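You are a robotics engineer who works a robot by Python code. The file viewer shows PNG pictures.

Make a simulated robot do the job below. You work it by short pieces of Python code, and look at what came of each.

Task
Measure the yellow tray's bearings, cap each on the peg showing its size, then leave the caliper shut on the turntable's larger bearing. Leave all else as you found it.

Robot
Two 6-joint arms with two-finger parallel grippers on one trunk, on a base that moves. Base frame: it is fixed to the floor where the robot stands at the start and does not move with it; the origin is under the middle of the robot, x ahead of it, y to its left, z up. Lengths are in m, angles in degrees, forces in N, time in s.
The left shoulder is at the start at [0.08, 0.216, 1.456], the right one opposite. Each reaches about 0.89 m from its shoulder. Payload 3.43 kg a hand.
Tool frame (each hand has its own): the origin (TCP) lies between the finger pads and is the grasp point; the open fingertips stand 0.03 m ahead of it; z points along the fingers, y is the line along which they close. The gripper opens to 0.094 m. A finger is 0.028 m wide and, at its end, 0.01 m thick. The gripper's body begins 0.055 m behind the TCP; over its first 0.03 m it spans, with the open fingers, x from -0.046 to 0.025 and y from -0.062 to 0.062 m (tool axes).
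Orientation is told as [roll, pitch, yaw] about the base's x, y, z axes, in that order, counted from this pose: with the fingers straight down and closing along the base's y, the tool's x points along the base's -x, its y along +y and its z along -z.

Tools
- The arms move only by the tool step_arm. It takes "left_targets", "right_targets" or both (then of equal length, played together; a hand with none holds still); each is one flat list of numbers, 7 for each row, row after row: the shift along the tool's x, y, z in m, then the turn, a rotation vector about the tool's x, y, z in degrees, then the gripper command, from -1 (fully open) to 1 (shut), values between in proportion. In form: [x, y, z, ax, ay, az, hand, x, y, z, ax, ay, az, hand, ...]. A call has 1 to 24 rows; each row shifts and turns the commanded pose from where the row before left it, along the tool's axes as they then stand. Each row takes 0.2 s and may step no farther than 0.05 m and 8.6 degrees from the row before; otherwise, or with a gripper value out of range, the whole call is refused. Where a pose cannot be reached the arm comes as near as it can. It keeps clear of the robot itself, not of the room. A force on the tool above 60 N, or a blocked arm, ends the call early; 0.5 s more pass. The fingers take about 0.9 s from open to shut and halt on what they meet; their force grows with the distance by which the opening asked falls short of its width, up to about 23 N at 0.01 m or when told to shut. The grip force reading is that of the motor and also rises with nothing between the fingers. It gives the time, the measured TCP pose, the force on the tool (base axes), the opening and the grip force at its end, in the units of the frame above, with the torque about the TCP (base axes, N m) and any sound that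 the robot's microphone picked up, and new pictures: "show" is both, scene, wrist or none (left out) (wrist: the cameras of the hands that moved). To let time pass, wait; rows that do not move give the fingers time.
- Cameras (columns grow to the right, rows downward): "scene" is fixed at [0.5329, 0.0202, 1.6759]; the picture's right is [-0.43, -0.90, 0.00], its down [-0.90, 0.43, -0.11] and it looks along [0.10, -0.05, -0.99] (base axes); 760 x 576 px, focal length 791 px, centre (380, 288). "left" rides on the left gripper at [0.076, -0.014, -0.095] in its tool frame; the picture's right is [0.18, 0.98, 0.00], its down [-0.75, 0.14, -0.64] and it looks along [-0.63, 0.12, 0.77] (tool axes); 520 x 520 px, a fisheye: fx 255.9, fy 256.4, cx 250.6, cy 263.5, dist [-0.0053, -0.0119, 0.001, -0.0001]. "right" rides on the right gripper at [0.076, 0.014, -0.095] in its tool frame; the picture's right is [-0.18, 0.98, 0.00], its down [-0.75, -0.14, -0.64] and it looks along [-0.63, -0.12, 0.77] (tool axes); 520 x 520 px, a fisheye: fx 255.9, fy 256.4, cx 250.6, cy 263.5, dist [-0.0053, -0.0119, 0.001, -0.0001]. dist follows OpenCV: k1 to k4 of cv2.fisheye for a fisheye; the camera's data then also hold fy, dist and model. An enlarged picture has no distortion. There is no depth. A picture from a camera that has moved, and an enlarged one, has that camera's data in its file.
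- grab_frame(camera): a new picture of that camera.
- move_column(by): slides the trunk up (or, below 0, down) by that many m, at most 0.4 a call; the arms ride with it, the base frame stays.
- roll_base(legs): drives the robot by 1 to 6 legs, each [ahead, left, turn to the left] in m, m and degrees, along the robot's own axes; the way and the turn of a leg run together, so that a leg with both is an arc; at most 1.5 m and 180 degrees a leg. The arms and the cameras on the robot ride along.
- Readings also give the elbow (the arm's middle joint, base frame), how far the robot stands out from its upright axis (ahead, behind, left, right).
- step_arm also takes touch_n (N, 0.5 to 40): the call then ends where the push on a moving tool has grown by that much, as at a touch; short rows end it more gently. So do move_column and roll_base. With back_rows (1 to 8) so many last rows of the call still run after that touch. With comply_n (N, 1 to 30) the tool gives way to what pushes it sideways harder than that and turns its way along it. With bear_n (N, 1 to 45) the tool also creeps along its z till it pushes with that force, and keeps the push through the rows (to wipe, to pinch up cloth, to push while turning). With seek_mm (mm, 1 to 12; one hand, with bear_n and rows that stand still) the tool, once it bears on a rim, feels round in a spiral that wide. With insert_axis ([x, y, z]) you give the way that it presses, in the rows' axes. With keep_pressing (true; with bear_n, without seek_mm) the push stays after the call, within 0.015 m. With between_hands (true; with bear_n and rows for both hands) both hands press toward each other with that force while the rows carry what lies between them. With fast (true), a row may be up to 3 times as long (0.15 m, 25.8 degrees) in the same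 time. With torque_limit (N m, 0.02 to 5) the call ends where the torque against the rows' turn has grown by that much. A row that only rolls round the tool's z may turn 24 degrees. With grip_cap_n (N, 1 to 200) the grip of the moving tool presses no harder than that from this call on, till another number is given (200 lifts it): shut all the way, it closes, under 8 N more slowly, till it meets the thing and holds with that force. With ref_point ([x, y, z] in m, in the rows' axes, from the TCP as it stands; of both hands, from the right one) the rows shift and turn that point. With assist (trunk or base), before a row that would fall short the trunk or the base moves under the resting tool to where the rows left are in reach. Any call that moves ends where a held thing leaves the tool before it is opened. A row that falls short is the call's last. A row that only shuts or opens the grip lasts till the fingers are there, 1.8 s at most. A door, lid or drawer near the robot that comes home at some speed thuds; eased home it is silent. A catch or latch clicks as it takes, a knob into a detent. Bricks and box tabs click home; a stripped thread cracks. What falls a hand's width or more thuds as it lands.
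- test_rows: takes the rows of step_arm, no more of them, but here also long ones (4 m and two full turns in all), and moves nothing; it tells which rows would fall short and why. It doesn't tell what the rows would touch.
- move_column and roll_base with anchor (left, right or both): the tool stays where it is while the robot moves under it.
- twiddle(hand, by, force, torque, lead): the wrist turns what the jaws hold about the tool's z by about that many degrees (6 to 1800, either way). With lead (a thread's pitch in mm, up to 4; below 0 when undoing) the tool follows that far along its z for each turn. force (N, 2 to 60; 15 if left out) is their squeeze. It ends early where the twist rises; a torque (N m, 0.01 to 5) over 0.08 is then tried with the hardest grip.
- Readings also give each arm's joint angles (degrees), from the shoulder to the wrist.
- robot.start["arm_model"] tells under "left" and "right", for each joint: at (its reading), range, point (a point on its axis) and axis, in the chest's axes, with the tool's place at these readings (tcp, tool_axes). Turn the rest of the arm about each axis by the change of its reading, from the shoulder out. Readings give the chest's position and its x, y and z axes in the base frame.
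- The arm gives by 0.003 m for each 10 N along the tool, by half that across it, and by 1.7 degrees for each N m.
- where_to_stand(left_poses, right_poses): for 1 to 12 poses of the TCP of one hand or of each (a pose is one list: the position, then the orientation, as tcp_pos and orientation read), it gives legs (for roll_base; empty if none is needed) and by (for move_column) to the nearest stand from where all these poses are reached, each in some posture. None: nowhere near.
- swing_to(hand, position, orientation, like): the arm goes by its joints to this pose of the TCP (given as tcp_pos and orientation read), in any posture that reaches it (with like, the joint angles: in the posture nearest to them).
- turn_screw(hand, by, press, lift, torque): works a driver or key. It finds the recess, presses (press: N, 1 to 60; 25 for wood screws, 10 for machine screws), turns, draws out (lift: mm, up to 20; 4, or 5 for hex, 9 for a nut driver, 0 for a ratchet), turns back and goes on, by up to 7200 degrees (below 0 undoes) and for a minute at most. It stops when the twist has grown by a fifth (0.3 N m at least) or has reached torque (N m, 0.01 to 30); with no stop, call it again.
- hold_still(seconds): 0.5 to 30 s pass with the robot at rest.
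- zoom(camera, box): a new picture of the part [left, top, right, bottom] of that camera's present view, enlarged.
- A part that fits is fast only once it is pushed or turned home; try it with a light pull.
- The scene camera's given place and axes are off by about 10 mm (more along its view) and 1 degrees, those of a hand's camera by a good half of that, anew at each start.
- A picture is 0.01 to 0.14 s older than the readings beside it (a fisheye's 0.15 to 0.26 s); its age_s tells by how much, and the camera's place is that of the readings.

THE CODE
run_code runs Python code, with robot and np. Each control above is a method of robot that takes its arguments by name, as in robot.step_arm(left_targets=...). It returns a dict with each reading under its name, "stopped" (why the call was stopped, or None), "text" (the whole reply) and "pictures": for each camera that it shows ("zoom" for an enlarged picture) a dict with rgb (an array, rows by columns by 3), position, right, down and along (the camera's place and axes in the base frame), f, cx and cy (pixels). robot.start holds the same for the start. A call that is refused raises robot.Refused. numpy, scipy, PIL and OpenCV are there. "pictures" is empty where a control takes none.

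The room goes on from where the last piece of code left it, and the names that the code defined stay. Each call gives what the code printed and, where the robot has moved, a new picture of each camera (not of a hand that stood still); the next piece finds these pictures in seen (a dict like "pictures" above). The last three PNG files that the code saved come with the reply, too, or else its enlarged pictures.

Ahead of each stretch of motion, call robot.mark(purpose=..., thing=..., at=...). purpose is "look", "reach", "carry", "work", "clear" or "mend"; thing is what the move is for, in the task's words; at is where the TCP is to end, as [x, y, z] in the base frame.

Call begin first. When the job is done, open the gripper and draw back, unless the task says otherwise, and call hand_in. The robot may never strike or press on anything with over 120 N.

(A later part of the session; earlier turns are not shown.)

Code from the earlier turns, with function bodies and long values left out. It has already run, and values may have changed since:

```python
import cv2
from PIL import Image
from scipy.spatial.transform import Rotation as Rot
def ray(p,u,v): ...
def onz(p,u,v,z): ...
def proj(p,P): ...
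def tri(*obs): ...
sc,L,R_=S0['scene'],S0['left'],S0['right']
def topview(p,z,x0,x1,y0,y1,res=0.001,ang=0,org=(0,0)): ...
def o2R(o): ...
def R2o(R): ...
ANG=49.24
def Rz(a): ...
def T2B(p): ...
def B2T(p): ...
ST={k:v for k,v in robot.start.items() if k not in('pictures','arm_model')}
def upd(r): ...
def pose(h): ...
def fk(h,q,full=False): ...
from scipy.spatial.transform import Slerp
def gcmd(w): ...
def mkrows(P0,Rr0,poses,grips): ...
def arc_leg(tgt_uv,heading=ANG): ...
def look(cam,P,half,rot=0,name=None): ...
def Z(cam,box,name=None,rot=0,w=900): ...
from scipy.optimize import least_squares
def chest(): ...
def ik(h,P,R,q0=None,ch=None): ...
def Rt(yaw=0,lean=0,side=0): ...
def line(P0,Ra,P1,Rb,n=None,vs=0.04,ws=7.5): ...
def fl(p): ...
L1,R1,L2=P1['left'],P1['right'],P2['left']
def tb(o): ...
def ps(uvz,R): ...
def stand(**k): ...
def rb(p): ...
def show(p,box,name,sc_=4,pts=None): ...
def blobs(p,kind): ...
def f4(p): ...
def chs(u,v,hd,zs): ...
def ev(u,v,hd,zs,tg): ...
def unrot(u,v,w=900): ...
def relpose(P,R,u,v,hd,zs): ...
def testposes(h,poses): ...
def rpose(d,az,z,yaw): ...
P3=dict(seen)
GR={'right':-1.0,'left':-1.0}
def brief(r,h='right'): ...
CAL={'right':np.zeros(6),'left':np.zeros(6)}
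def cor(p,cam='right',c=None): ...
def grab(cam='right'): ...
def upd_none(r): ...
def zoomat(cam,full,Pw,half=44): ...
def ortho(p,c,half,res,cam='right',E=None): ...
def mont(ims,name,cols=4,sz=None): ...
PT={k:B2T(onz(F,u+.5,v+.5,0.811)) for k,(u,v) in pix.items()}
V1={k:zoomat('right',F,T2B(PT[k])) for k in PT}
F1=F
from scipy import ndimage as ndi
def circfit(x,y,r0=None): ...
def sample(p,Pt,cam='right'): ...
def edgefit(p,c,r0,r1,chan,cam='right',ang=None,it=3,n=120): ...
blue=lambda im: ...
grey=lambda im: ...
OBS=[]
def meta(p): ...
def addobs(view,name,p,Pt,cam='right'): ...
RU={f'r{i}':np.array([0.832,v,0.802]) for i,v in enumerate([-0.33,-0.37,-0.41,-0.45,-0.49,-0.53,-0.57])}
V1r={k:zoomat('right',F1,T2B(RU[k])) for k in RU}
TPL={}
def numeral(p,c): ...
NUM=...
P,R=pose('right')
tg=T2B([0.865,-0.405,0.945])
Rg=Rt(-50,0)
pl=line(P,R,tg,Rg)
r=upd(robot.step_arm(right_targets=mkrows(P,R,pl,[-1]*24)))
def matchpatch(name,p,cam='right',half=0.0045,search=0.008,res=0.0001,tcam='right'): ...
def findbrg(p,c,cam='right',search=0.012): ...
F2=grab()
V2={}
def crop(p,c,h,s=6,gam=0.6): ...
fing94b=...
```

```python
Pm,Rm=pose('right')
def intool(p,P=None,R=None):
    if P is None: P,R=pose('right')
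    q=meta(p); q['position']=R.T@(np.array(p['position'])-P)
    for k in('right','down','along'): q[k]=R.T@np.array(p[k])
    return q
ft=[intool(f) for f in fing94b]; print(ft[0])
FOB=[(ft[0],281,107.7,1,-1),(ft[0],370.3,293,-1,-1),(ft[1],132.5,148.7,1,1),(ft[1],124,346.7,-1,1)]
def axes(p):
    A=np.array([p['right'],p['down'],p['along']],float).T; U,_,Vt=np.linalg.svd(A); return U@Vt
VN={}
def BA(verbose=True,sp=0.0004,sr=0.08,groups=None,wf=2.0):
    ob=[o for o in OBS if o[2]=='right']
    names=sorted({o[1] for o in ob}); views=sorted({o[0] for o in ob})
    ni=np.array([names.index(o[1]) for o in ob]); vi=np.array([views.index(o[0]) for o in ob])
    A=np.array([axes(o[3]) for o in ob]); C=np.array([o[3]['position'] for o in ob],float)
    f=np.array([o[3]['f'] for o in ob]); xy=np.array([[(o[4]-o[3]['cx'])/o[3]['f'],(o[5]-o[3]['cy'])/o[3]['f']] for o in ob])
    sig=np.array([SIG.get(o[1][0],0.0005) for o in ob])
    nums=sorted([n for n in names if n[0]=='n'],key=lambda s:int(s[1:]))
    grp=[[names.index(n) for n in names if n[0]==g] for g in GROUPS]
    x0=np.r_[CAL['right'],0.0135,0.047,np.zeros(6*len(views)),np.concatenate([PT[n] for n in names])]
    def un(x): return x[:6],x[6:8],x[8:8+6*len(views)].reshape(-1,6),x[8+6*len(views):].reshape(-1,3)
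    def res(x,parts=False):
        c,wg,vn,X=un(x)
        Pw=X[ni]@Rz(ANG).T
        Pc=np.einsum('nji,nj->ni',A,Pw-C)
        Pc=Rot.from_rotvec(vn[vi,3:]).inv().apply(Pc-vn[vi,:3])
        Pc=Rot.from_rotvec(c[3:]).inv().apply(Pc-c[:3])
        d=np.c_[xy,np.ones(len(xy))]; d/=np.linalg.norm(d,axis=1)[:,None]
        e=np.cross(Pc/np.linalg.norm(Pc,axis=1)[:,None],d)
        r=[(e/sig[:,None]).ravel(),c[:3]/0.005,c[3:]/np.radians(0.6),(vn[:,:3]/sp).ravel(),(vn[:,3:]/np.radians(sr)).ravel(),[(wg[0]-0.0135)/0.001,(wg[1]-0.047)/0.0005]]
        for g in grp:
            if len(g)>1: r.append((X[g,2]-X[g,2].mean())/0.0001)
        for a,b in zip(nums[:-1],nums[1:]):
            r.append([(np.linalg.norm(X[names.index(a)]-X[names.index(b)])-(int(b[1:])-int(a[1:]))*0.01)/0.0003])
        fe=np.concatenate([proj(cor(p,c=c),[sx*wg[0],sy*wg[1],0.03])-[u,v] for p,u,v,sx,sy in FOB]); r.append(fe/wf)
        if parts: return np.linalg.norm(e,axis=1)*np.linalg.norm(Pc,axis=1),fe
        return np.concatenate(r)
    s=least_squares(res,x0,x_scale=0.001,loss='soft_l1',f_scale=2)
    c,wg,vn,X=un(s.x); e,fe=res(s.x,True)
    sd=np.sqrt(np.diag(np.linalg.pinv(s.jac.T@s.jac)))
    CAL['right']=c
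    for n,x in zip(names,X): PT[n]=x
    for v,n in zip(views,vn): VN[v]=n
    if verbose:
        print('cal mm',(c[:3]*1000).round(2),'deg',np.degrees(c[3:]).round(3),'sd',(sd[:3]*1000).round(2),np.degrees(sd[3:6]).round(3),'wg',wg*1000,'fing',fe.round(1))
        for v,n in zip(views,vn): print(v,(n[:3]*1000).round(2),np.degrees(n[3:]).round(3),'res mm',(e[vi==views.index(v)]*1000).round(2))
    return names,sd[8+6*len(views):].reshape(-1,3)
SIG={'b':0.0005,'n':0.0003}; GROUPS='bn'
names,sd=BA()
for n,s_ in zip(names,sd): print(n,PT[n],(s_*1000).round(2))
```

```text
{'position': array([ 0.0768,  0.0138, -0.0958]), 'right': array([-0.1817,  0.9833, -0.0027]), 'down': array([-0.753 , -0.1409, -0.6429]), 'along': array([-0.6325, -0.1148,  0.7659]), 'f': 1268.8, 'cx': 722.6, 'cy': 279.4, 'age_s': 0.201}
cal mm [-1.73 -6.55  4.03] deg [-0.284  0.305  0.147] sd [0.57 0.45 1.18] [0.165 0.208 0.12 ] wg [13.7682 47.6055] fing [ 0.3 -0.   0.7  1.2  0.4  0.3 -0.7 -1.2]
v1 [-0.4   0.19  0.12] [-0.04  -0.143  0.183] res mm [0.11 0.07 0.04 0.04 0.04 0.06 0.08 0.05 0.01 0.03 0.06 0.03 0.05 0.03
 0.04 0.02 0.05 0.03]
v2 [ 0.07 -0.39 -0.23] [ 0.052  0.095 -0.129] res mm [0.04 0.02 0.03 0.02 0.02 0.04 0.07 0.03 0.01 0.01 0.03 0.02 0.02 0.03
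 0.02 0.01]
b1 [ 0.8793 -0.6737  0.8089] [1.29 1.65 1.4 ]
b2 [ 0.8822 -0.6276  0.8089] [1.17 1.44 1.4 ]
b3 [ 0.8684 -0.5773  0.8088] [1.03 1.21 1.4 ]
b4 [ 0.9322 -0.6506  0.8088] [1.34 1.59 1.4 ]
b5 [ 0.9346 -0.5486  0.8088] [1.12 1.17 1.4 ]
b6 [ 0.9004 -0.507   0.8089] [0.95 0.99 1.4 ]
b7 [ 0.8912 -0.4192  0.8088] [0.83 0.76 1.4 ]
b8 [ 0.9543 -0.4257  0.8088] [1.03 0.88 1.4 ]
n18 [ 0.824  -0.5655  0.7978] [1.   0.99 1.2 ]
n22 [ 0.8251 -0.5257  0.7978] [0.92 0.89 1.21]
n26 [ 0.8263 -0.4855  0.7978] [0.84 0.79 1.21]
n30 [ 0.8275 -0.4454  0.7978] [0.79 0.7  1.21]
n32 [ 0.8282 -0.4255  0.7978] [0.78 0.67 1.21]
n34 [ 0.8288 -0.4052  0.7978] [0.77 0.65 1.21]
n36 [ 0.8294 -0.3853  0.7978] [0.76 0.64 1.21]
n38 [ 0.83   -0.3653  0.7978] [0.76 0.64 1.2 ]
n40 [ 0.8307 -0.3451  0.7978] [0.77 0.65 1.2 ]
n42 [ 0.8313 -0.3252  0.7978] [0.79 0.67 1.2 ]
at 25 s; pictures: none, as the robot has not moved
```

```python
g=robot.grab_frame(camera='right'); print(g.keys(), g['text'])
print(meta(g['pictures']['right'])); print(meta(F2)); print(ST['right_tcp_pos'],ST['right_orientation'])
for p,P_,o in [(R_,robot.start['right_tcp_pos'],robot.start['right_orientation']),(R1,[1.1341,-0.0132,1.0517],[0,0,50.2]),(P3['right'],[0.5274,0.585,1.0508],[-0.1,-11.8,80.0]),(seen['right'] if 'right' in seen else F2,ST['right_tcp_pos'],ST['right_orientation'])]:
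    q=intool(p,np.array(P_),o2R(o)); print(q['position'],q['right'],q['down'],q['along'])
```

```text
dict_keys(['stopped', 'text', 'taken', 'pictures']) taken
{'position': array([0.7979, 0.4067, 1.0412]), 'right': array([ 0.1954,  0.9807, -0.0017]), 'down': array([ 0.7543, -0.1492,  0.6394]), 'along': array([ 0.6268, -0.1262, -0.7688]), 'f': 255.9, 'cx': 250.6, 'cy': 263.5, 'fy': 256.4, 'dist': array([-0.0053, -0.0119,  0.001 , -0.0001]), 'model': 'fisheye', 'age_s': 0.201}
{'position': array([0.7979, 0.4067, 1.0412]), 'right': array([ 0.1954,  0.9807, -0.0017]), 'down': array([ 0.7543, -0.1492,  0.6394]), 'along': array([ 0.6268, -0.1262, -0.7688]), 'f': 255.9, 'cx': 250.6, 'cy': 263.5, 'fy': 256.4, 'dist': array([-0.0053, -0.0119,  0.001 , -0.0001]), 'model': 'fisheye', 'age_s': 0.201}
[0.874, 0.3915, 0.945] [-0.2, 0.3, -0.8]
[ 0.0768  0.015  -0.0958] [-0.1827  0.9832  0.0009] [-0.7554 -0.1397 -0.6402] [-0.6293 -0.1177  0.7682]
[ 0.0748  0.0133 -0.0949] [-0.1847  0.9828 -0.0003] [-0.7538 -0.1419 -0.6416] [-0.6306 -0.1182  0.767 ]
[ 0.0765  0.0135 -0.0943] [-0.1838  0.983  -0.0005] [-0.7534 -0.1412 -0.6422] [-0.6314 -0.1176  0.7665]
[ 0.0768  0.0138 -0.0958] [-0.1817  0.9833 -0.0027] [-0.753  -0.1409 -0.6429] [-0.6325 -0.1148  0.7659]
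at 25 s; pictures: none, as the robot has not moved
```

```python
MT=np.array([0.076,0.014,-0.095])
MA=axes(dict(right=[-0.1835,0.983,0],down=[-0.754,-0.1408,-0.6415],along=[-0.6306,-0.1177,0.767]))
def intool(p):
    q=dict(p); q['position']=MT.copy(); q['right'],q['down'],q['along']=MA.T; return q
def toolof(p):
    R=axes(p)@MA.T; return np.array(p['position'])-R@MT,R
ft=[meta(intool(f)) for f in fing94b]
FOB=[(ft[0],281,107.7,1,-1),(ft[0],370.3,293,-1,-1),(ft[1],132.5,148.7,1,1),(ft[1],124,346.7,-1,1)]
BA(sp=0.00001,sr=0.002,wf=200); BA(sp=0.00001,sr=0.002); names,sd=BA(sp=0.0005,sr=0.1)
print(PT['b7'],PT['n30'])
```

```text
cal mm [-1.43  1.18  3.22] deg [-0.164 -1.921  1.964] sd [1.54 3.89 3.78] [0.192 0.771 0.678] wg [13.4941 47.0005] fing [ 51.8 -49.3  54.3 -49.   33.  -80.6  39.7 -74.5]
v1 [-0.  0. -0.] [-0.    -0.     0.001] res mm [0.39 0.24 0.04 0.33 0.1  0.13 0.62 0.37 0.26 0.2  0.16 0.07 0.08 0.15
 0.24 0.36 0.04 0.07]
v2 [ 0. -0.  0.] [ 0.  0. -0.] res mm [0.16 0.15 0.06 0.06 0.02 0.17 0.31 0.24 0.09 0.08 0.07 0.04 0.05 0.07
 0.11 0.19]
cal mm [-0.26 -7.21  1.92] deg [-0.641 -0.213  0.104] sd [0.4  0.32 0.61] [0.127 0.143 0.11 ] wg [13.8924 47.929 ] fing [ 1.2  0.8  3.   1.1  0.8  0.2  1.  -0.5]
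v1 [-0.  0. -0.] [-0.    -0.001  0.001] res mm [0.52 0.31 0.06 0.51 0.04 0.2  0.93 0.39 0.47 0.36 0.26 0.11 0.07 0.15
 0.28 0.43 0.04 0.05]
v2 [ 0. -0.  0.] [ 0.     0.    -0.001] res mm [0.2  0.13 0.11 0.03 0.04 0.21 0.41 0.35 0.1  0.1  0.09 0.06 0.03 0.09
 0.13 0.3 ]
cal mm [-1.66 -6.4   3.67] deg [-0.28   0.353  0.117] sd [0.59 0.48 1.2 ] [0.177 0.216 0.121] wg [13.6796 47.3772] fing [ 0.2 -0.1  0.6  1.1  0.3  0.3 -0.5 -1.1]
v1 [-0.43  0.25  0.17] [-0.048 -0.136  0.19 ] res mm [0.1  0.06 0.04 0.03 0.04 0.06 0.06 0.04 0.01 0.02 0.06 0.03 0.05 0.02
 0.03 0.01 0.05 0.03]
v2 [ 0.04 -0.46 -0.28] [ 0.057  0.094 -0.138] res mm [0.03 0.02 0.03 0.02 0.03 0.03 0.06 0.03 0.01 0.01 0.03 0.02 0.02 0.03
 0.02 0.  ]
[ 0.8913 -0.4189  0.8091] [ 0.8276 -0.4451  0.7982]
at 25 s; pictures: none, as the robot has not moved
```

```python
def corv(p,view):
    q=cor(p,c=VN[view]); return q   # view noise first; mounting is added by cor() later
red=lambda im: im[...,0]-0.5*(im[...,1]+im[...,2])
def ortho2(p,u0,u1,v0,v1,z,res,cam='right'):
    U,V=np.meshgrid(np.arange(u1,u0,-res),np.arange(v1,v0,-res),indexing='ij')
    return sample(p,np.stack([U,V,np.full_like(U,z)],-1),cam).astype(np.uint8)
zt2=robot.zoom(camera='right',box=[140,140,350,360])['pictures']['zoom']
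zt3=robot.zoom(camera='right',box=[160,275,250,365])['pictures']['zoom']
a=ortho2(corv(zt2,'v2'),0.81,1.0,-0.76,-0.37,0.809,0.00035)
b=ortho2(corv(F1,'v1'),0.81,1.0,-0.76,-0.37,0.809,0.00035)
Image.fromarray(np.vstack([a,b])).save('a.png')
mont([ortho(corv(zt2,'v2'),[0.92,-0.46,0.814],0.02,0.0001),ortho(corv(V1['b7'],'v1'),[0.92,-0.46,0.814],0.02,0.0001)],'b.png',2)
```

```text
at 25 s; pictures: a.png, b.png
```

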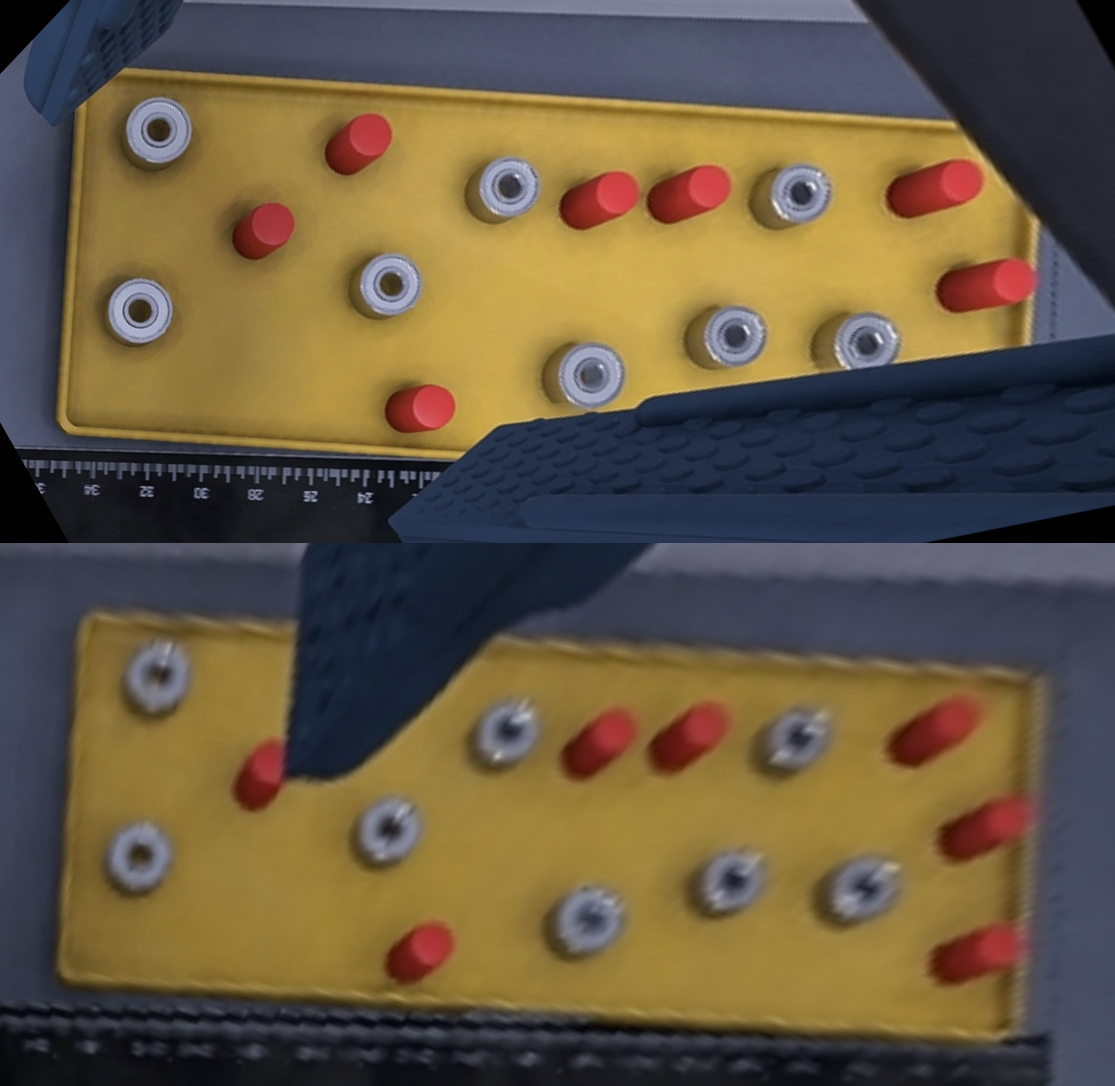

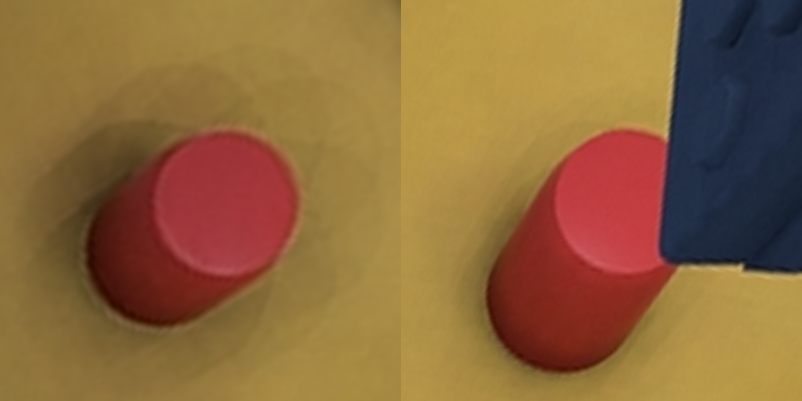

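```python
PT.update(c4=np.array([0.919,-0.462,0.814]),c5=np.array([0.950,-0.495,0.814]),c6=np.array([0.857,-0.517,0.814]),c7=np.array([0.930,-0.580,0.814]),c8=np.array([0.932,-0.611,0.814]),c3=np.array([0.9345,-0.697,0.814]),c2=np.array([0.900,-0.715,0.814]),c1=np.array([0.8565,-0.712,0.814]))
Pp,Rp=toolof(F2); Pm,Rm=pose('right')
CMD=[(Pp+Pm)/2,Rt(-50,0)]
LOG=[]
def smooth(wps,vs=0.046,ws=8.0,blend=0.02,nmin=1,ease=True):
    """wps: list of (P,R) in base frame, starting from CMD. returns row poses on a rounded path"""
    K=[(CMD[0],CMD[1])]+list(wps)
    seg=[max(np.linalg.norm(b[0]-a[0])/vs,np.degrees(Rot.from_matrix(a[1].T@b[1]).magnitude())/ws,1e-6) for a,b in zip(K[:-1],K[1:])]
    s=np.r_[0,np.cumsum(seg)]; T=s[-1]
    ss=np.linspace(0,T,400)
    Pd=np.stack([np.interp(ss,s,[k[0][i] for k in K]) for i in range(3)],1)
    Q=Slerp(s,Rot.from_matrix([k[1] for k in K]))(ss)
    w=int(min(60,400*(blend/vs)/T))
    if w>1 and len(wps)>1:
        Pe=np.vstack([2*Pd[0]-Pd[w:0:-1],Pd,2*Pd[-1]-Pd[-2:-w-2:-1]])
        Pd=ndi.uniform_filter1d(Pe,2*w+1,axis=0)[w:-w]
    n=max(nmin,int(np.ceil(T+(1.0 if ease and T>1 else 0))))
    wt=np.ones(n)
    if ease and n>=3 and T>1: wt[0]=0.6; wt[-1]=0.4
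    t=np.cumsum(wt)/wt.sum()
    out=[]
    for x in t:
        j=x*399; out.append((np.array([np.interp(j,np.arange(400),Pd[:,i]) for i in range(3)]),Slerp(s,Rot.from_matrix([k[1] for k in K]))(min(x*T,T)).as_matrix()))
    out[-1]=K[-1]
    return out
def check(pl,ch=None):
    q=np.array(ST['right_joint angles'],float); Q=[];E=[]
    for p,r_ in pl:
        q,e=ik('right',p,r_,q0=q,ch=ch); Q.append(q);E.append(e)
    Q=np.array(Q)
    return dict(n=len(pl),q1=(Q[:,0].min().round(),Q[:,0].max().round()),q2min=Q[:,1].min().round(),q4=(Q[:,3].min().round(),Q[:,3].max().round()),q6min=Q[:,5].min().round(1),q7=(Q[:,6].min().round(),Q[:,6].max().round()),err=round(max(E),1))
def run(pl,g=None,quiet=False,**kw):
    gs=[GR['right']]*len(pl) if g is None else (list(g) if np.ndim(g) else [g]*len(pl))
    for i in range(0,len(pl),24):
        part=pl[i:i+24]
        r=upd(robot.step_arm(right_targets=mkrows(CMD[0],CMD[1],part,gs[i:i+24]),**kw))
        GR['right']=gs[min(i+24,len(pl))-1]
        if r['stopped'] or kw.get('bear_n'):
            CMD[0]=pose('right')[0]; CMD[1]=part[-1][1] if Rot.from_matrix(part[-1][1].T@pose('right')[1]).magnitude()<0.012 else pose('right')[1]
            if r['stopped']: break
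        else: CMD[0],CMD[1]=part[-1]
    if not quiet: brief(r); print('   meas-cmd mm',(B2T(pose('right')[0]-CMD[0])*1000).round(1))
    return r
def column(zs=None,by=None):
    z0=ST['chest position'][2]
    if by is None: by=zs-z0
    r=upd(robot.move_column(by=float(by))); CMD[0]=CMD[0]+np.array([0,0,by]); brief(r); print('   meas-cmd mm',(B2T(pose('right')[0]-CMD[0])*1000).round(1)); return r
def W(u,v,z,yaw,lean=0): return (T2B([u,v,z]),Rt(yaw,lean))
def shoulder(): 
    c,A=chest(); return B2T(c+A@np.array([0.0795,-0.2156,0]))
print(shoulder())
b=PT['b7']
pl=smooth([W(b[0],b[1],0.945,-92)]); print(check(pl))
robot.mark(purpose='reach',thing="yellow tray's bearing",at=fl(T2B([b[0],b[1],0.834])))
r=run(pl,gcmd(0.033))
r=column(by=-0.086)
```

```text
[ 0.3524 -0.2779  1.4562]
{'n': 7, 'q1': (np.float64(46.0), np.float64(47.0)), 'q2min': np.float64(30.0), 'q4': (np.float64(56.0), np.float64(65.0)), 'q6min': np.float64(-94.7), 'q7': (np.float64(40.0), np.float64(77.0)), 'err': 0.0}
t 27.3 uvz [ 0.8934 -0.4197  0.9445] rpy [ -0.3  -0.1 -91.9] F [ 0.4 -0.8 -0.2] gap 0.0325 gf 0.0 zs 1.4558 q [46.5, 35.6, 0.0, 54.9, -0.1, -90.8, 77.3] | None []
   meas-cmd mm [ 2.1 -0.8 -0.5]
t 28.9 uvz [ 0.8929 -0.4185  0.8585] rpy [ -0.4   0.1 -91.8] F [-0.1  1.1 -0.7] gap 0.0325 gf 0.0 zs 1.3705 q [46.5, 35.6, 0.0, 55.1, -0.1, -91.0, 77.2] | None []
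   meas-cmd mm [ 1.6  0.4 -0.5]
at 29 s; pictures: scene, right, left
```

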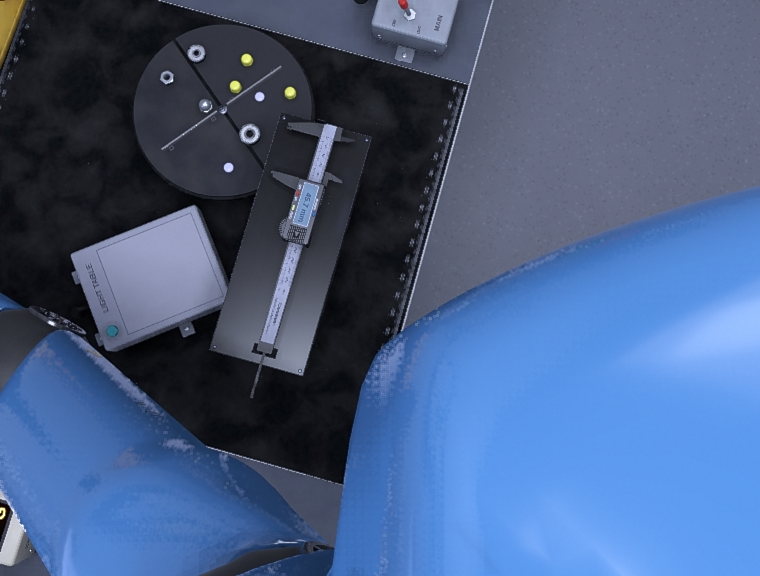

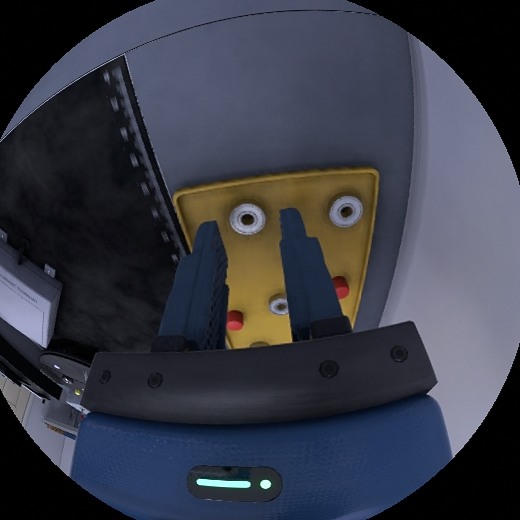

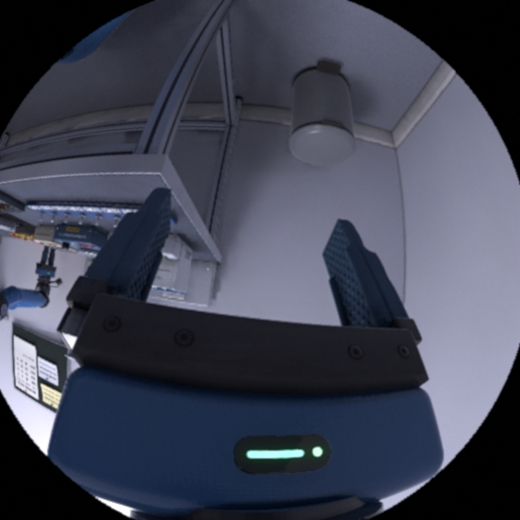

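```python
Lc=seen['left']
for p,uv in [(P3['left'],(260,96)),(P3['left'],(360,112)),(Lc,(260,102)),(Lc,(365,124))]: print('floor/wall',B2T(onz(p,*uv,0)))
F3=grab(); V3={}
for uv in [(410,60),(414,150),(408,220)]: print('table far edge',B2T(onz(cor(F3),*uv,0.797)))
def observe(view,F,keys,show=True):
    V={}
    for k in keys:
        V[k]=zoomat('right',F,T2B(PT[k]))
        if k[0]=='b':
            c,rad,e=findbrg(V[k],PT[k]); ok=e<0.00012; msg=(round(rad*2000,2),round(e*1000,3))
        else:
            c,s=matchpatch(k,V[k]); ok=s>0.85; msg=round(s,2)
        if show: print(k,((c-PT[k])*1000).round(2),msg,ok)
        if ok: addobs(view,k,V[k],c)
    return V
V3=observe('v3',F3,['b7','b8','n42','n40','n38','n36','n34','n32'])
fg=robot.zoom(camera='right',box=[190,185,320,315])['pictures']['zoom']
im=(255*(fg['rgb']/255.)**0.6).astype(np.uint8); im=cv2.resize(im,(1040,1040),interpolation=cv2.INTER_CUBIC)
q=cor(intool(fg))
for sx in(1,-1):
    for sy in(1,-1):
        u,v=proj(q,[sx*0.0137,sy*(0.0325/2+0.0003),0.03])*2; cv2.circle(im,(int(u),int(v)),3,(255,0,0),-1)
Image.fromarray(im).save('a.png')
Z('right',[360,60,520,300],'b.png')
```

```text
floor/wall [1.0111 0.3802 0.    ]
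floor/wall [1.0199 0.9031 0.    ]
floor/wall [0.979  0.3889 0.    ]
floor/wall [1.0234 0.9219 0.    ]
table far edge [ 1.008  -0.3294  0.797 ]
table far edge [ 1.008  -0.3908  0.797 ]
table far edge [ 1.0085 -0.4464  0.797 ]
b7 [-0.8   0.45  0.  ] (np.float64(22.17), np.float64(0.058)) True
b8 [-1.71  0.72  0.  ] (np.float64(22.5), np.float64(0.049)) True
n42 [-0.26 -1.38  0.  ] 0.99 True
n40 [-0.23 -1.03  0.  ] 0.99 True
n38 [-0.12 -0.74  0.  ] 0.99 True
n36 [-0.03 -0.39  0.  ] 0.99 True
n34 [ 0.03 -0.1   0.  ] 0.99 True
n32 [0.13 0.16 0.  ] 0.99 True
at 29 s; pictures: a.png, b.png
```

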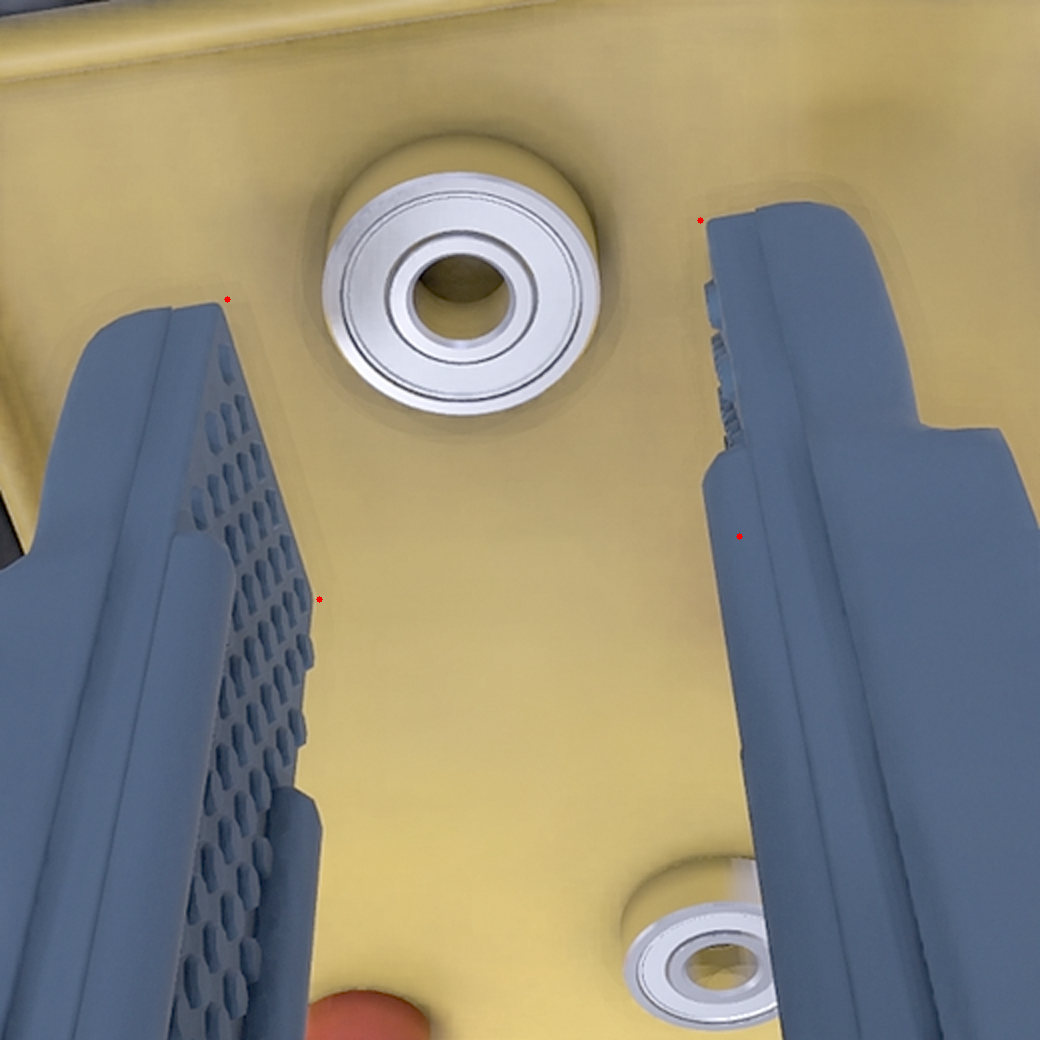

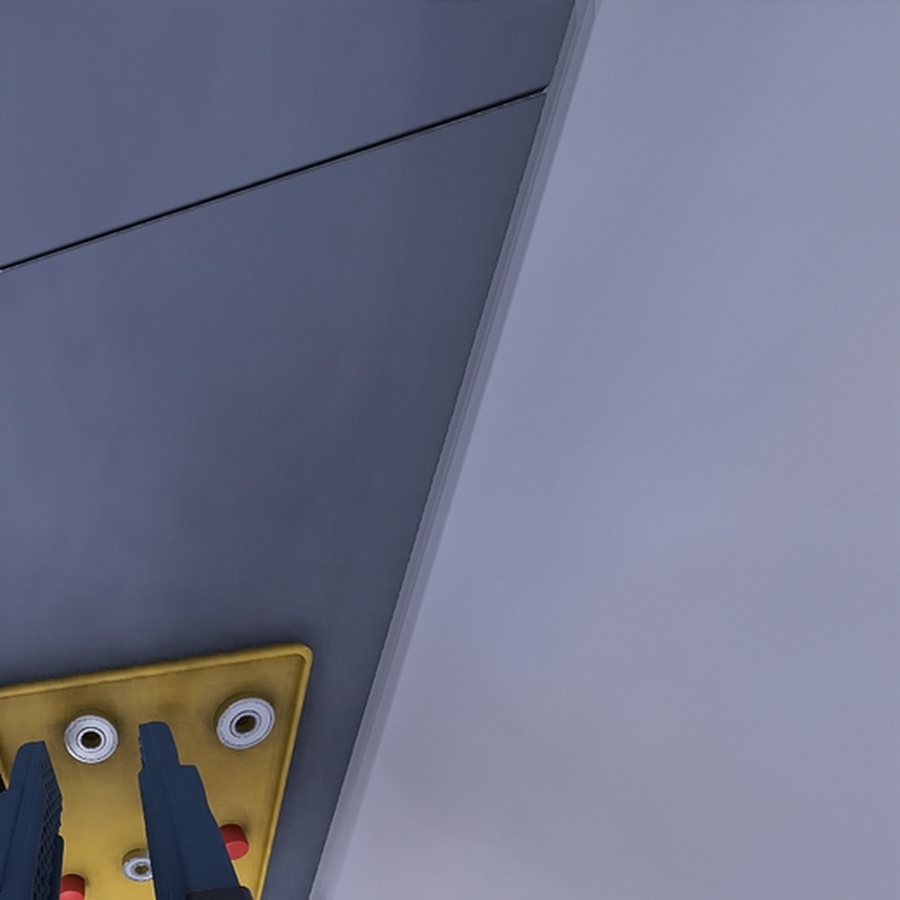

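```python
q=meta(intool(fg)); 
def gapshift(p,sy,gap):
    q=dict(p); q['position']=p['position']+np.array([0,sy*(0.094-gap)/2,0]); return q
FOB=FOB[:4]+[(gapshift(q,-1,0.0325),110.2,151,1,-1),(gapshift(q,-1,0.0325),157,300,-1,-1),(gapshift(q,1,0.0325),353,110,1,1)]
SIG['b']=0.0007
names,sd=BA(sp=0.0006,sr=0.15)
print(PT['b7'],PT['b8'],PT['n34'])
def truetool(F,view):
    return toolof(corv(F,view))
Pt_,Rt_=truetool(F3,'v3'); print(B2T(Pt_),R2o(Rz(-ANG)@Rt_),B2T(toolof(F3)[0]),B2T(CMD[0]))
print('bearing in tool',Rt_.T@(T2B(PT['b7'])-Pt_))
```

```text
cal mm [-1.36 -6.15  2.19] deg [-0.235  0.239  0.095] sd [0.55 0.36 0.78] [0.134 0.203 0.119] wg [13.8118 47.8823] fing [ 0.2  0.   0.6  1.1  0.1  0.4 -0.4 -0.9  0.3 -0.4  0.  -0.1 -0.2  0.2]
v1 [-0.33  0.01  0.39] [ 0.003 -0.052  0.185] res mm [0.09 0.06 0.03 0.01 0.04 0.08 0.06 0.12 0.03 0.01 0.05 0.04 0.04 0.02
 0.03 0.01 0.05 0.01]
v2 [-0.42 -0.86  0.29] [ 0.069  0.105 -0.23 ] res mm [0.05 0.08 0.04 0.02 0.02 0.04 0.05 0.   0.03 0.03 0.03 0.02 0.03 0.03
 0.02 0.01]
v3 [ 0.24  0.37 -1.29] [-0.034 -0.119  0.075] res mm [0.02 0.03 0.02 0.01 0.01 0.02 0.01 0.01]
[ 0.8904 -0.4187  0.809 ] [ 0.9537 -0.4251  0.809 ] [ 0.8277 -0.4047  0.7983]
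[ 0.8933 -0.4185  0.8581] [ -0.2971  -0.1122 -91.9042] [ 0.8932 -0.419   0.8569] [ 0.8913 -0.4189  0.859 ]
bearing in tool [-0.0002 -0.0027  0.0492]
at 29 s; pictures: none, as the robot has not moved
```

```python
CMD[0]=Pt_.copy(); CMD[1]=Rt_.copy()
b=PT['b7']
pl=smooth([W(b[0],b[1],0.848,-92),W(b[0],b[1],0.8338,-92)],vs=0.013,ease=False)
robot.mark(purpose='reach',thing="yellow tray's bearing",at=fl(pl[-1][0]))
r=run(pl,touch_n=5)
def grip(g,**kw):
    r=upd(robot.step_arm(right_targets=[0,0,0,0,0,0,float(g)],**kw)); GR['right']=g; brief(r); return r
if not r['stopped']:
    r=grip(1)
    F=grab(); zg=robot.zoom(camera='right',box=[200,195,310,305])['pictures']['zoom']
    Image.fromarray(cv2.resize(zg['rgb'],(900,900),interpolation=cv2.INTER_CUBIC)).save('a.png')
```

```text
t 30.2 uvz [ 0.8902 -0.418   0.8344] rpy [  0.1   0.1 -91.8] F [-0.4 -0.3  0.2] gap 0.0325 gf 0.0 zs 1.3705 q [46.6, 35.6, 0.0, 50.6, 0.1, -86.1, 77.1] | None []
   meas-cmd mm [-0.2  0.7  0.6]
t 30.8 uvz [ 0.8902 -0.418   0.8346] rpy [  0.2   0.1 -91.8] F [-0.  -0.4  1. ] gap 0.0216 gf 23.3 zs 1.3705 q [46.5, 35.6, 0.0, 50.5, 0.1, -86.0, 77.1] | None []
at 31 s; pictures: scene, right, a.png
```

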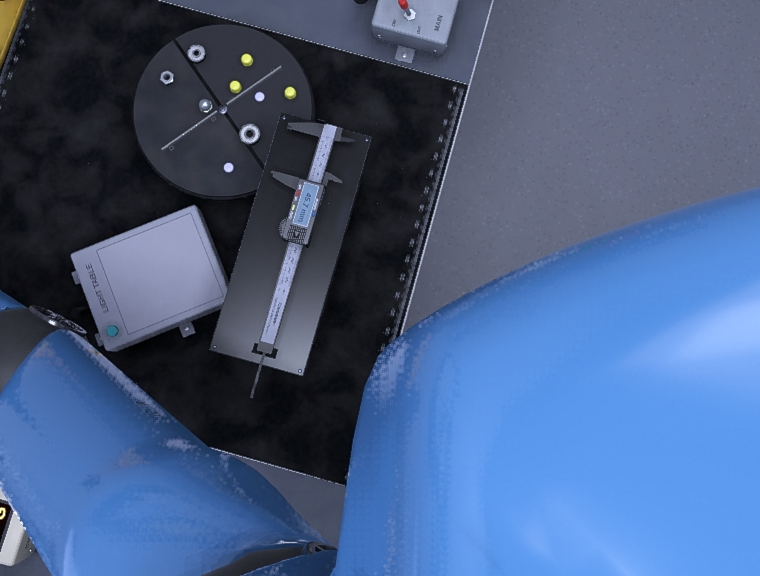

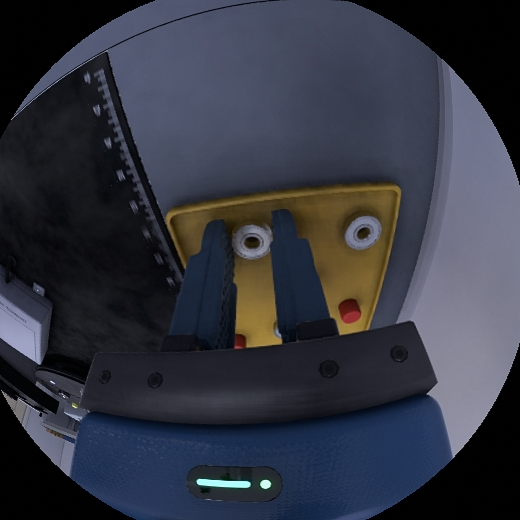

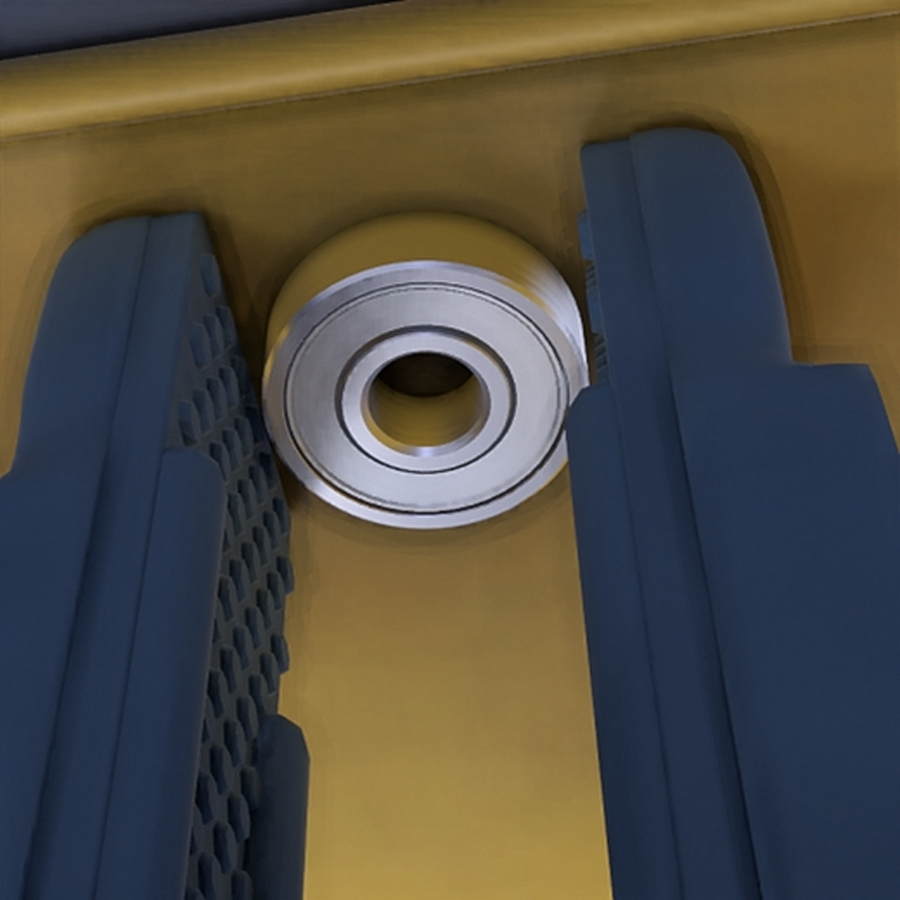

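```python
def ringfit(q,c,E,r0,r1,it=3,n=120,ang=None,kind='dark',chan=grey):
    """q corrected camera; c centre (3), E 3x2 plane axes; fit a circle to the dark ring (or edge) between r0 and r1"""
    c=np.array(c,float); a=np.radians(np.linspace(0,360,n,endpoint=False) if ang is None else np.asarray(ang)); rr=np.arange(r0,r1,0.00002)
    D=np.stack([np.cos(a),np.sin(a)],1)
    for i in range(it):
        Pw=c+(D[:,None,:]*rr[None,:,None])@E.T
        uv=(proj(q,Pw)-0.5).astype(np.float32)
        I=chan(cv2.remap(q['rgb'].astype(np.float32),uv[...,0],uv[...,1],cv2.INTER_LINEAR))
        g={'dark':lambda:ndi.gaussian_filter1d(I,6,axis=1,order=2),'fall':lambda:-ndi.gaussian_filter1d(I,5,axis=1,order=1),'rise':lambda:ndi.gaussian_filter1d(I,5,axis=1,order=1)}[kind]()
        k=g.argmax(1); s_=g.max(1); ok=s_>0.3*np.median(s_)
        xy=D*rr[k][:,None]; s,e=circfit(xy[ok,0],xy[ok,1]); c=c+E@s[:2]
    return c,s[2],e
EXY=np.eye(3)[:,:2]
def inhand(z,c0=(0,0,0.0252)):
    q=cor(intool(z)); c=np.array(c0,float)
    # coarse search by template of the face
    g=np.arange(-90,91)*0.0002; X,Y=np.meshgrid(g,g,indexing='ij')
    uv=(proj(q,c+np.stack([X,Y,0*X],-1))-0.5).astype(np.float32); im=cv2.remap(q['rgb'],uv[...,0],uv[...,1],cv2.INTER_LINEAR).astype(np.float32)[...,2]
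    g=np.arange(-48,49)*0.0002; rr=np.hypot(*np.meshgrid(g,g)); t=((rr>0.004)).astype(np.float32); mask=(rr<0.0095).astype(np.float32)
    t=(t-(t*mask).sum()/mask.sum())*mask
    m=cv2.matchTemplate(im,t,cv2.TM_CCORR); m[:,:27]=-1e9; m[:,-27:]=-1e9
    i,j=np.unravel_index(m.argmax(),m.shape); c=c+np.array([(i-42)*0.0002,(j-42)*0.0002,0])
    c,r_,e=ringfit(q,c,EXY,0.0050,0.0072)
    c2,r2,e2=ringfit(q,c,EXY,0.0082,0.0105)
    return c,r_,e,c2,r2,e2
print(inhand(zg))
q=cor(corv(V3['b7'],'v3'));print(ringfit(q,T2B(PT['b7']),EXY,0.005,0.0072),ringfit(q,T2B(PT['b7']),EXY,0.0082,0.0105))
q=cor(corv(V3['b8'],'v3'));print(ringfit(q,T2B(PT['b8']),EXY,0.005,0.0072),ringfit(q,T2B(PT['b8']),EXY,0.0082,0.0105))
robot.mark(purpose='carry',thing='bearing to the caliper',at=fl(T2B([0.485,-0.595,0.895])))
r=column(by=0.07)
pl=smooth([W(0.80,-0.44,0.935,-92),W(0.56,-0.55,0.94,-92)]); print(check(pl))
r=run(pl)
```

```text
(array([-0.0013, -0.0002,  0.0252]), np.float64(0.006201503880819141), np.float64(3.800334590946556e-05), array([-0.0014, -0.0003,  0.0252]), np.float64(0.009863511058203208), np.float64(4.331030137110468e-06))
(array([0.8985, 0.4011, 0.809 ]), np.float64(0.00614117713571067), np.float64(2.071446956082622e-05)) (array([0.8986, 0.401 , 0.809 ]), np.float64(0.009775672013846812), np.float64(4.8960513280502105e-06))
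(array([0.9447, 0.4448, 0.809 ]), np.float64(0.006158383302592632), np.float64(1.8332676226998253e-05)) (array([0.9448, 0.4447, 0.809 ]), np.float64(0.009935324324007068), np.float64(5.3035255165615955e-06))
t 32.2 uvz [ 0.8899 -0.4181  0.9016] rpy [  0.1   0.1 -91.8] F [-0.7 -0.1  0.5] gap 0.0218 gf 23.1 zs 1.4379 q [46.5, 35.5, 0.0, 51.0, 0.1, -86.4, 77.1] | None []
   meas-cmd mm [-0.5  0.6 -2.2]
{'n': 9, 'q1': (np.float64(48.0), np.float64(84.0)), 'q2min': np.float64(-1.0), 'q4': (np.float64(61.0), np.float64(110.0)), 'q6min': np.float64(-109.3), 'q7': (np.float64(39.0), np.float64(76.0)), 'err': 0.0}
t 34.4 uvz [ 0.5602 -0.5474  0.9359] rpy [  0.1   0.1 -91.7] F [-0.1  0.1  0. ] gap 0.0218 gf 22.8 zs 1.438 q [84.4, -1.6, 0.0, 110.2, 0.2, -108.6, 39.3] | None []
   meas-cmd mm [ 0.2  2.6 -4.1]
at 34 s; pictures: scene, right, left
```

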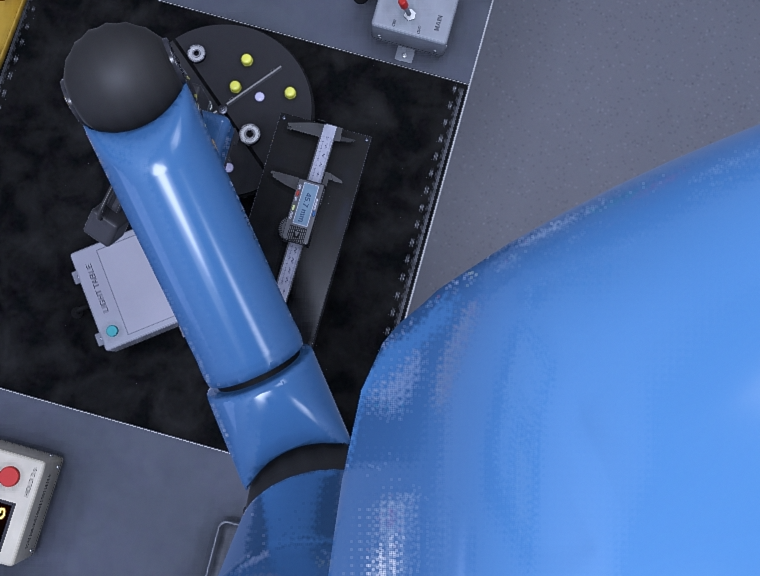

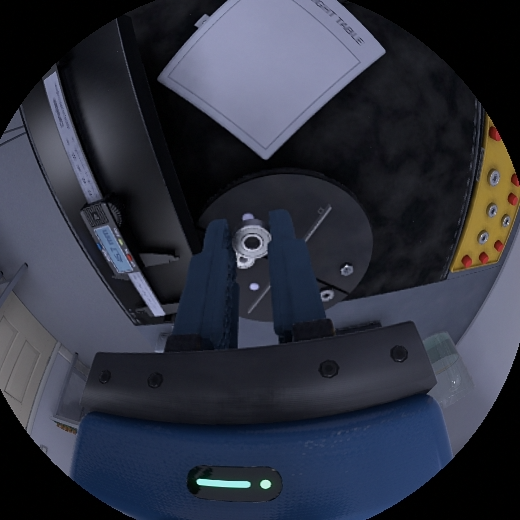

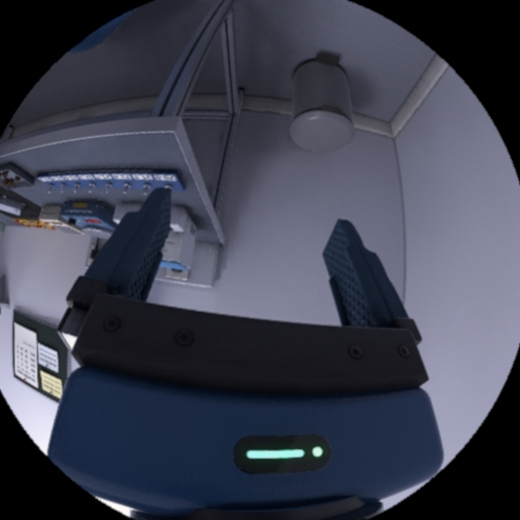

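```python
F4=grab()
zc1=robot.zoom(camera='right',box=[75,190,205,330])['pictures']['zoom']
zc2=robot.zoom(camera='right',box=[110,240,200,330])['pictures']['zoom']
zc3=robot.zoom(camera='right',box=[70,190,160,280])['pictures']['zoom']
def gam(im,g=0.55): return (255*(im/255.)**g).astype(np.uint8)
def grid(im,u1,v1,res,step=0.01):
    im=im.copy(); H,Wd=im.shape[:2]
    for u in np.arange(np.floor(u1/step)*step,u1-H*res,-step):
        y_=int(round((u1-u)/res)); cv2.line(im,(0,y_),(12,y_),(255,255,0),1); cv2.putText(im,f'{u:.2f}',(14,y_+4),0,0.4,(255,255,0),1)
    for v in np.arange(np.floor(v1/step)*step,v1-Wd*res,-step):
        x_=int(round((v1-v)/res)); cv2.line(im,(x_,0),(x_,12),(255,255,0),1); cv2.putText(im,f'{v:.2f}',(x_-18,24),0,0.4,(255,255,0),1)
    return im
Image.fromarray(grid(gam(ortho2(zc1,0.42,0.54,-0.66,-0.48,0.865,0.00015)),0.54,-0.48,0.00015)).save('a.png')
Image.fromarray(gam(cv2.resize(zc2['rgb'],(1000,1000),interpolation=cv2.INTER_CUBIC))).save('b.png')
Image.fromarray(gam(cv2.resize(zc3['rgb'],(1000,1000),interpolation=cv2.INTER_CUBIC))).save('c.png')
V4=observe('v4',F4,['b3','b2','b1','b4'])
```

```text
b3 [-1.17  0.02  0.  ] (np.float64(23.27), np.float64(0.139)) False
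b2 [-0.85  0.12  0.  ] (np.float64(21.51), np.float64(0.162)) False
b1 [-0.54  0.23  0.  ] (np.float64(22.39), np.float64(0.103)) True
b4 [-1.08  0.41  0.  ] (np.float64(21.11), np.float64(0.258)) False
at 34 s; pictures: a.png, b.png, c.png
```

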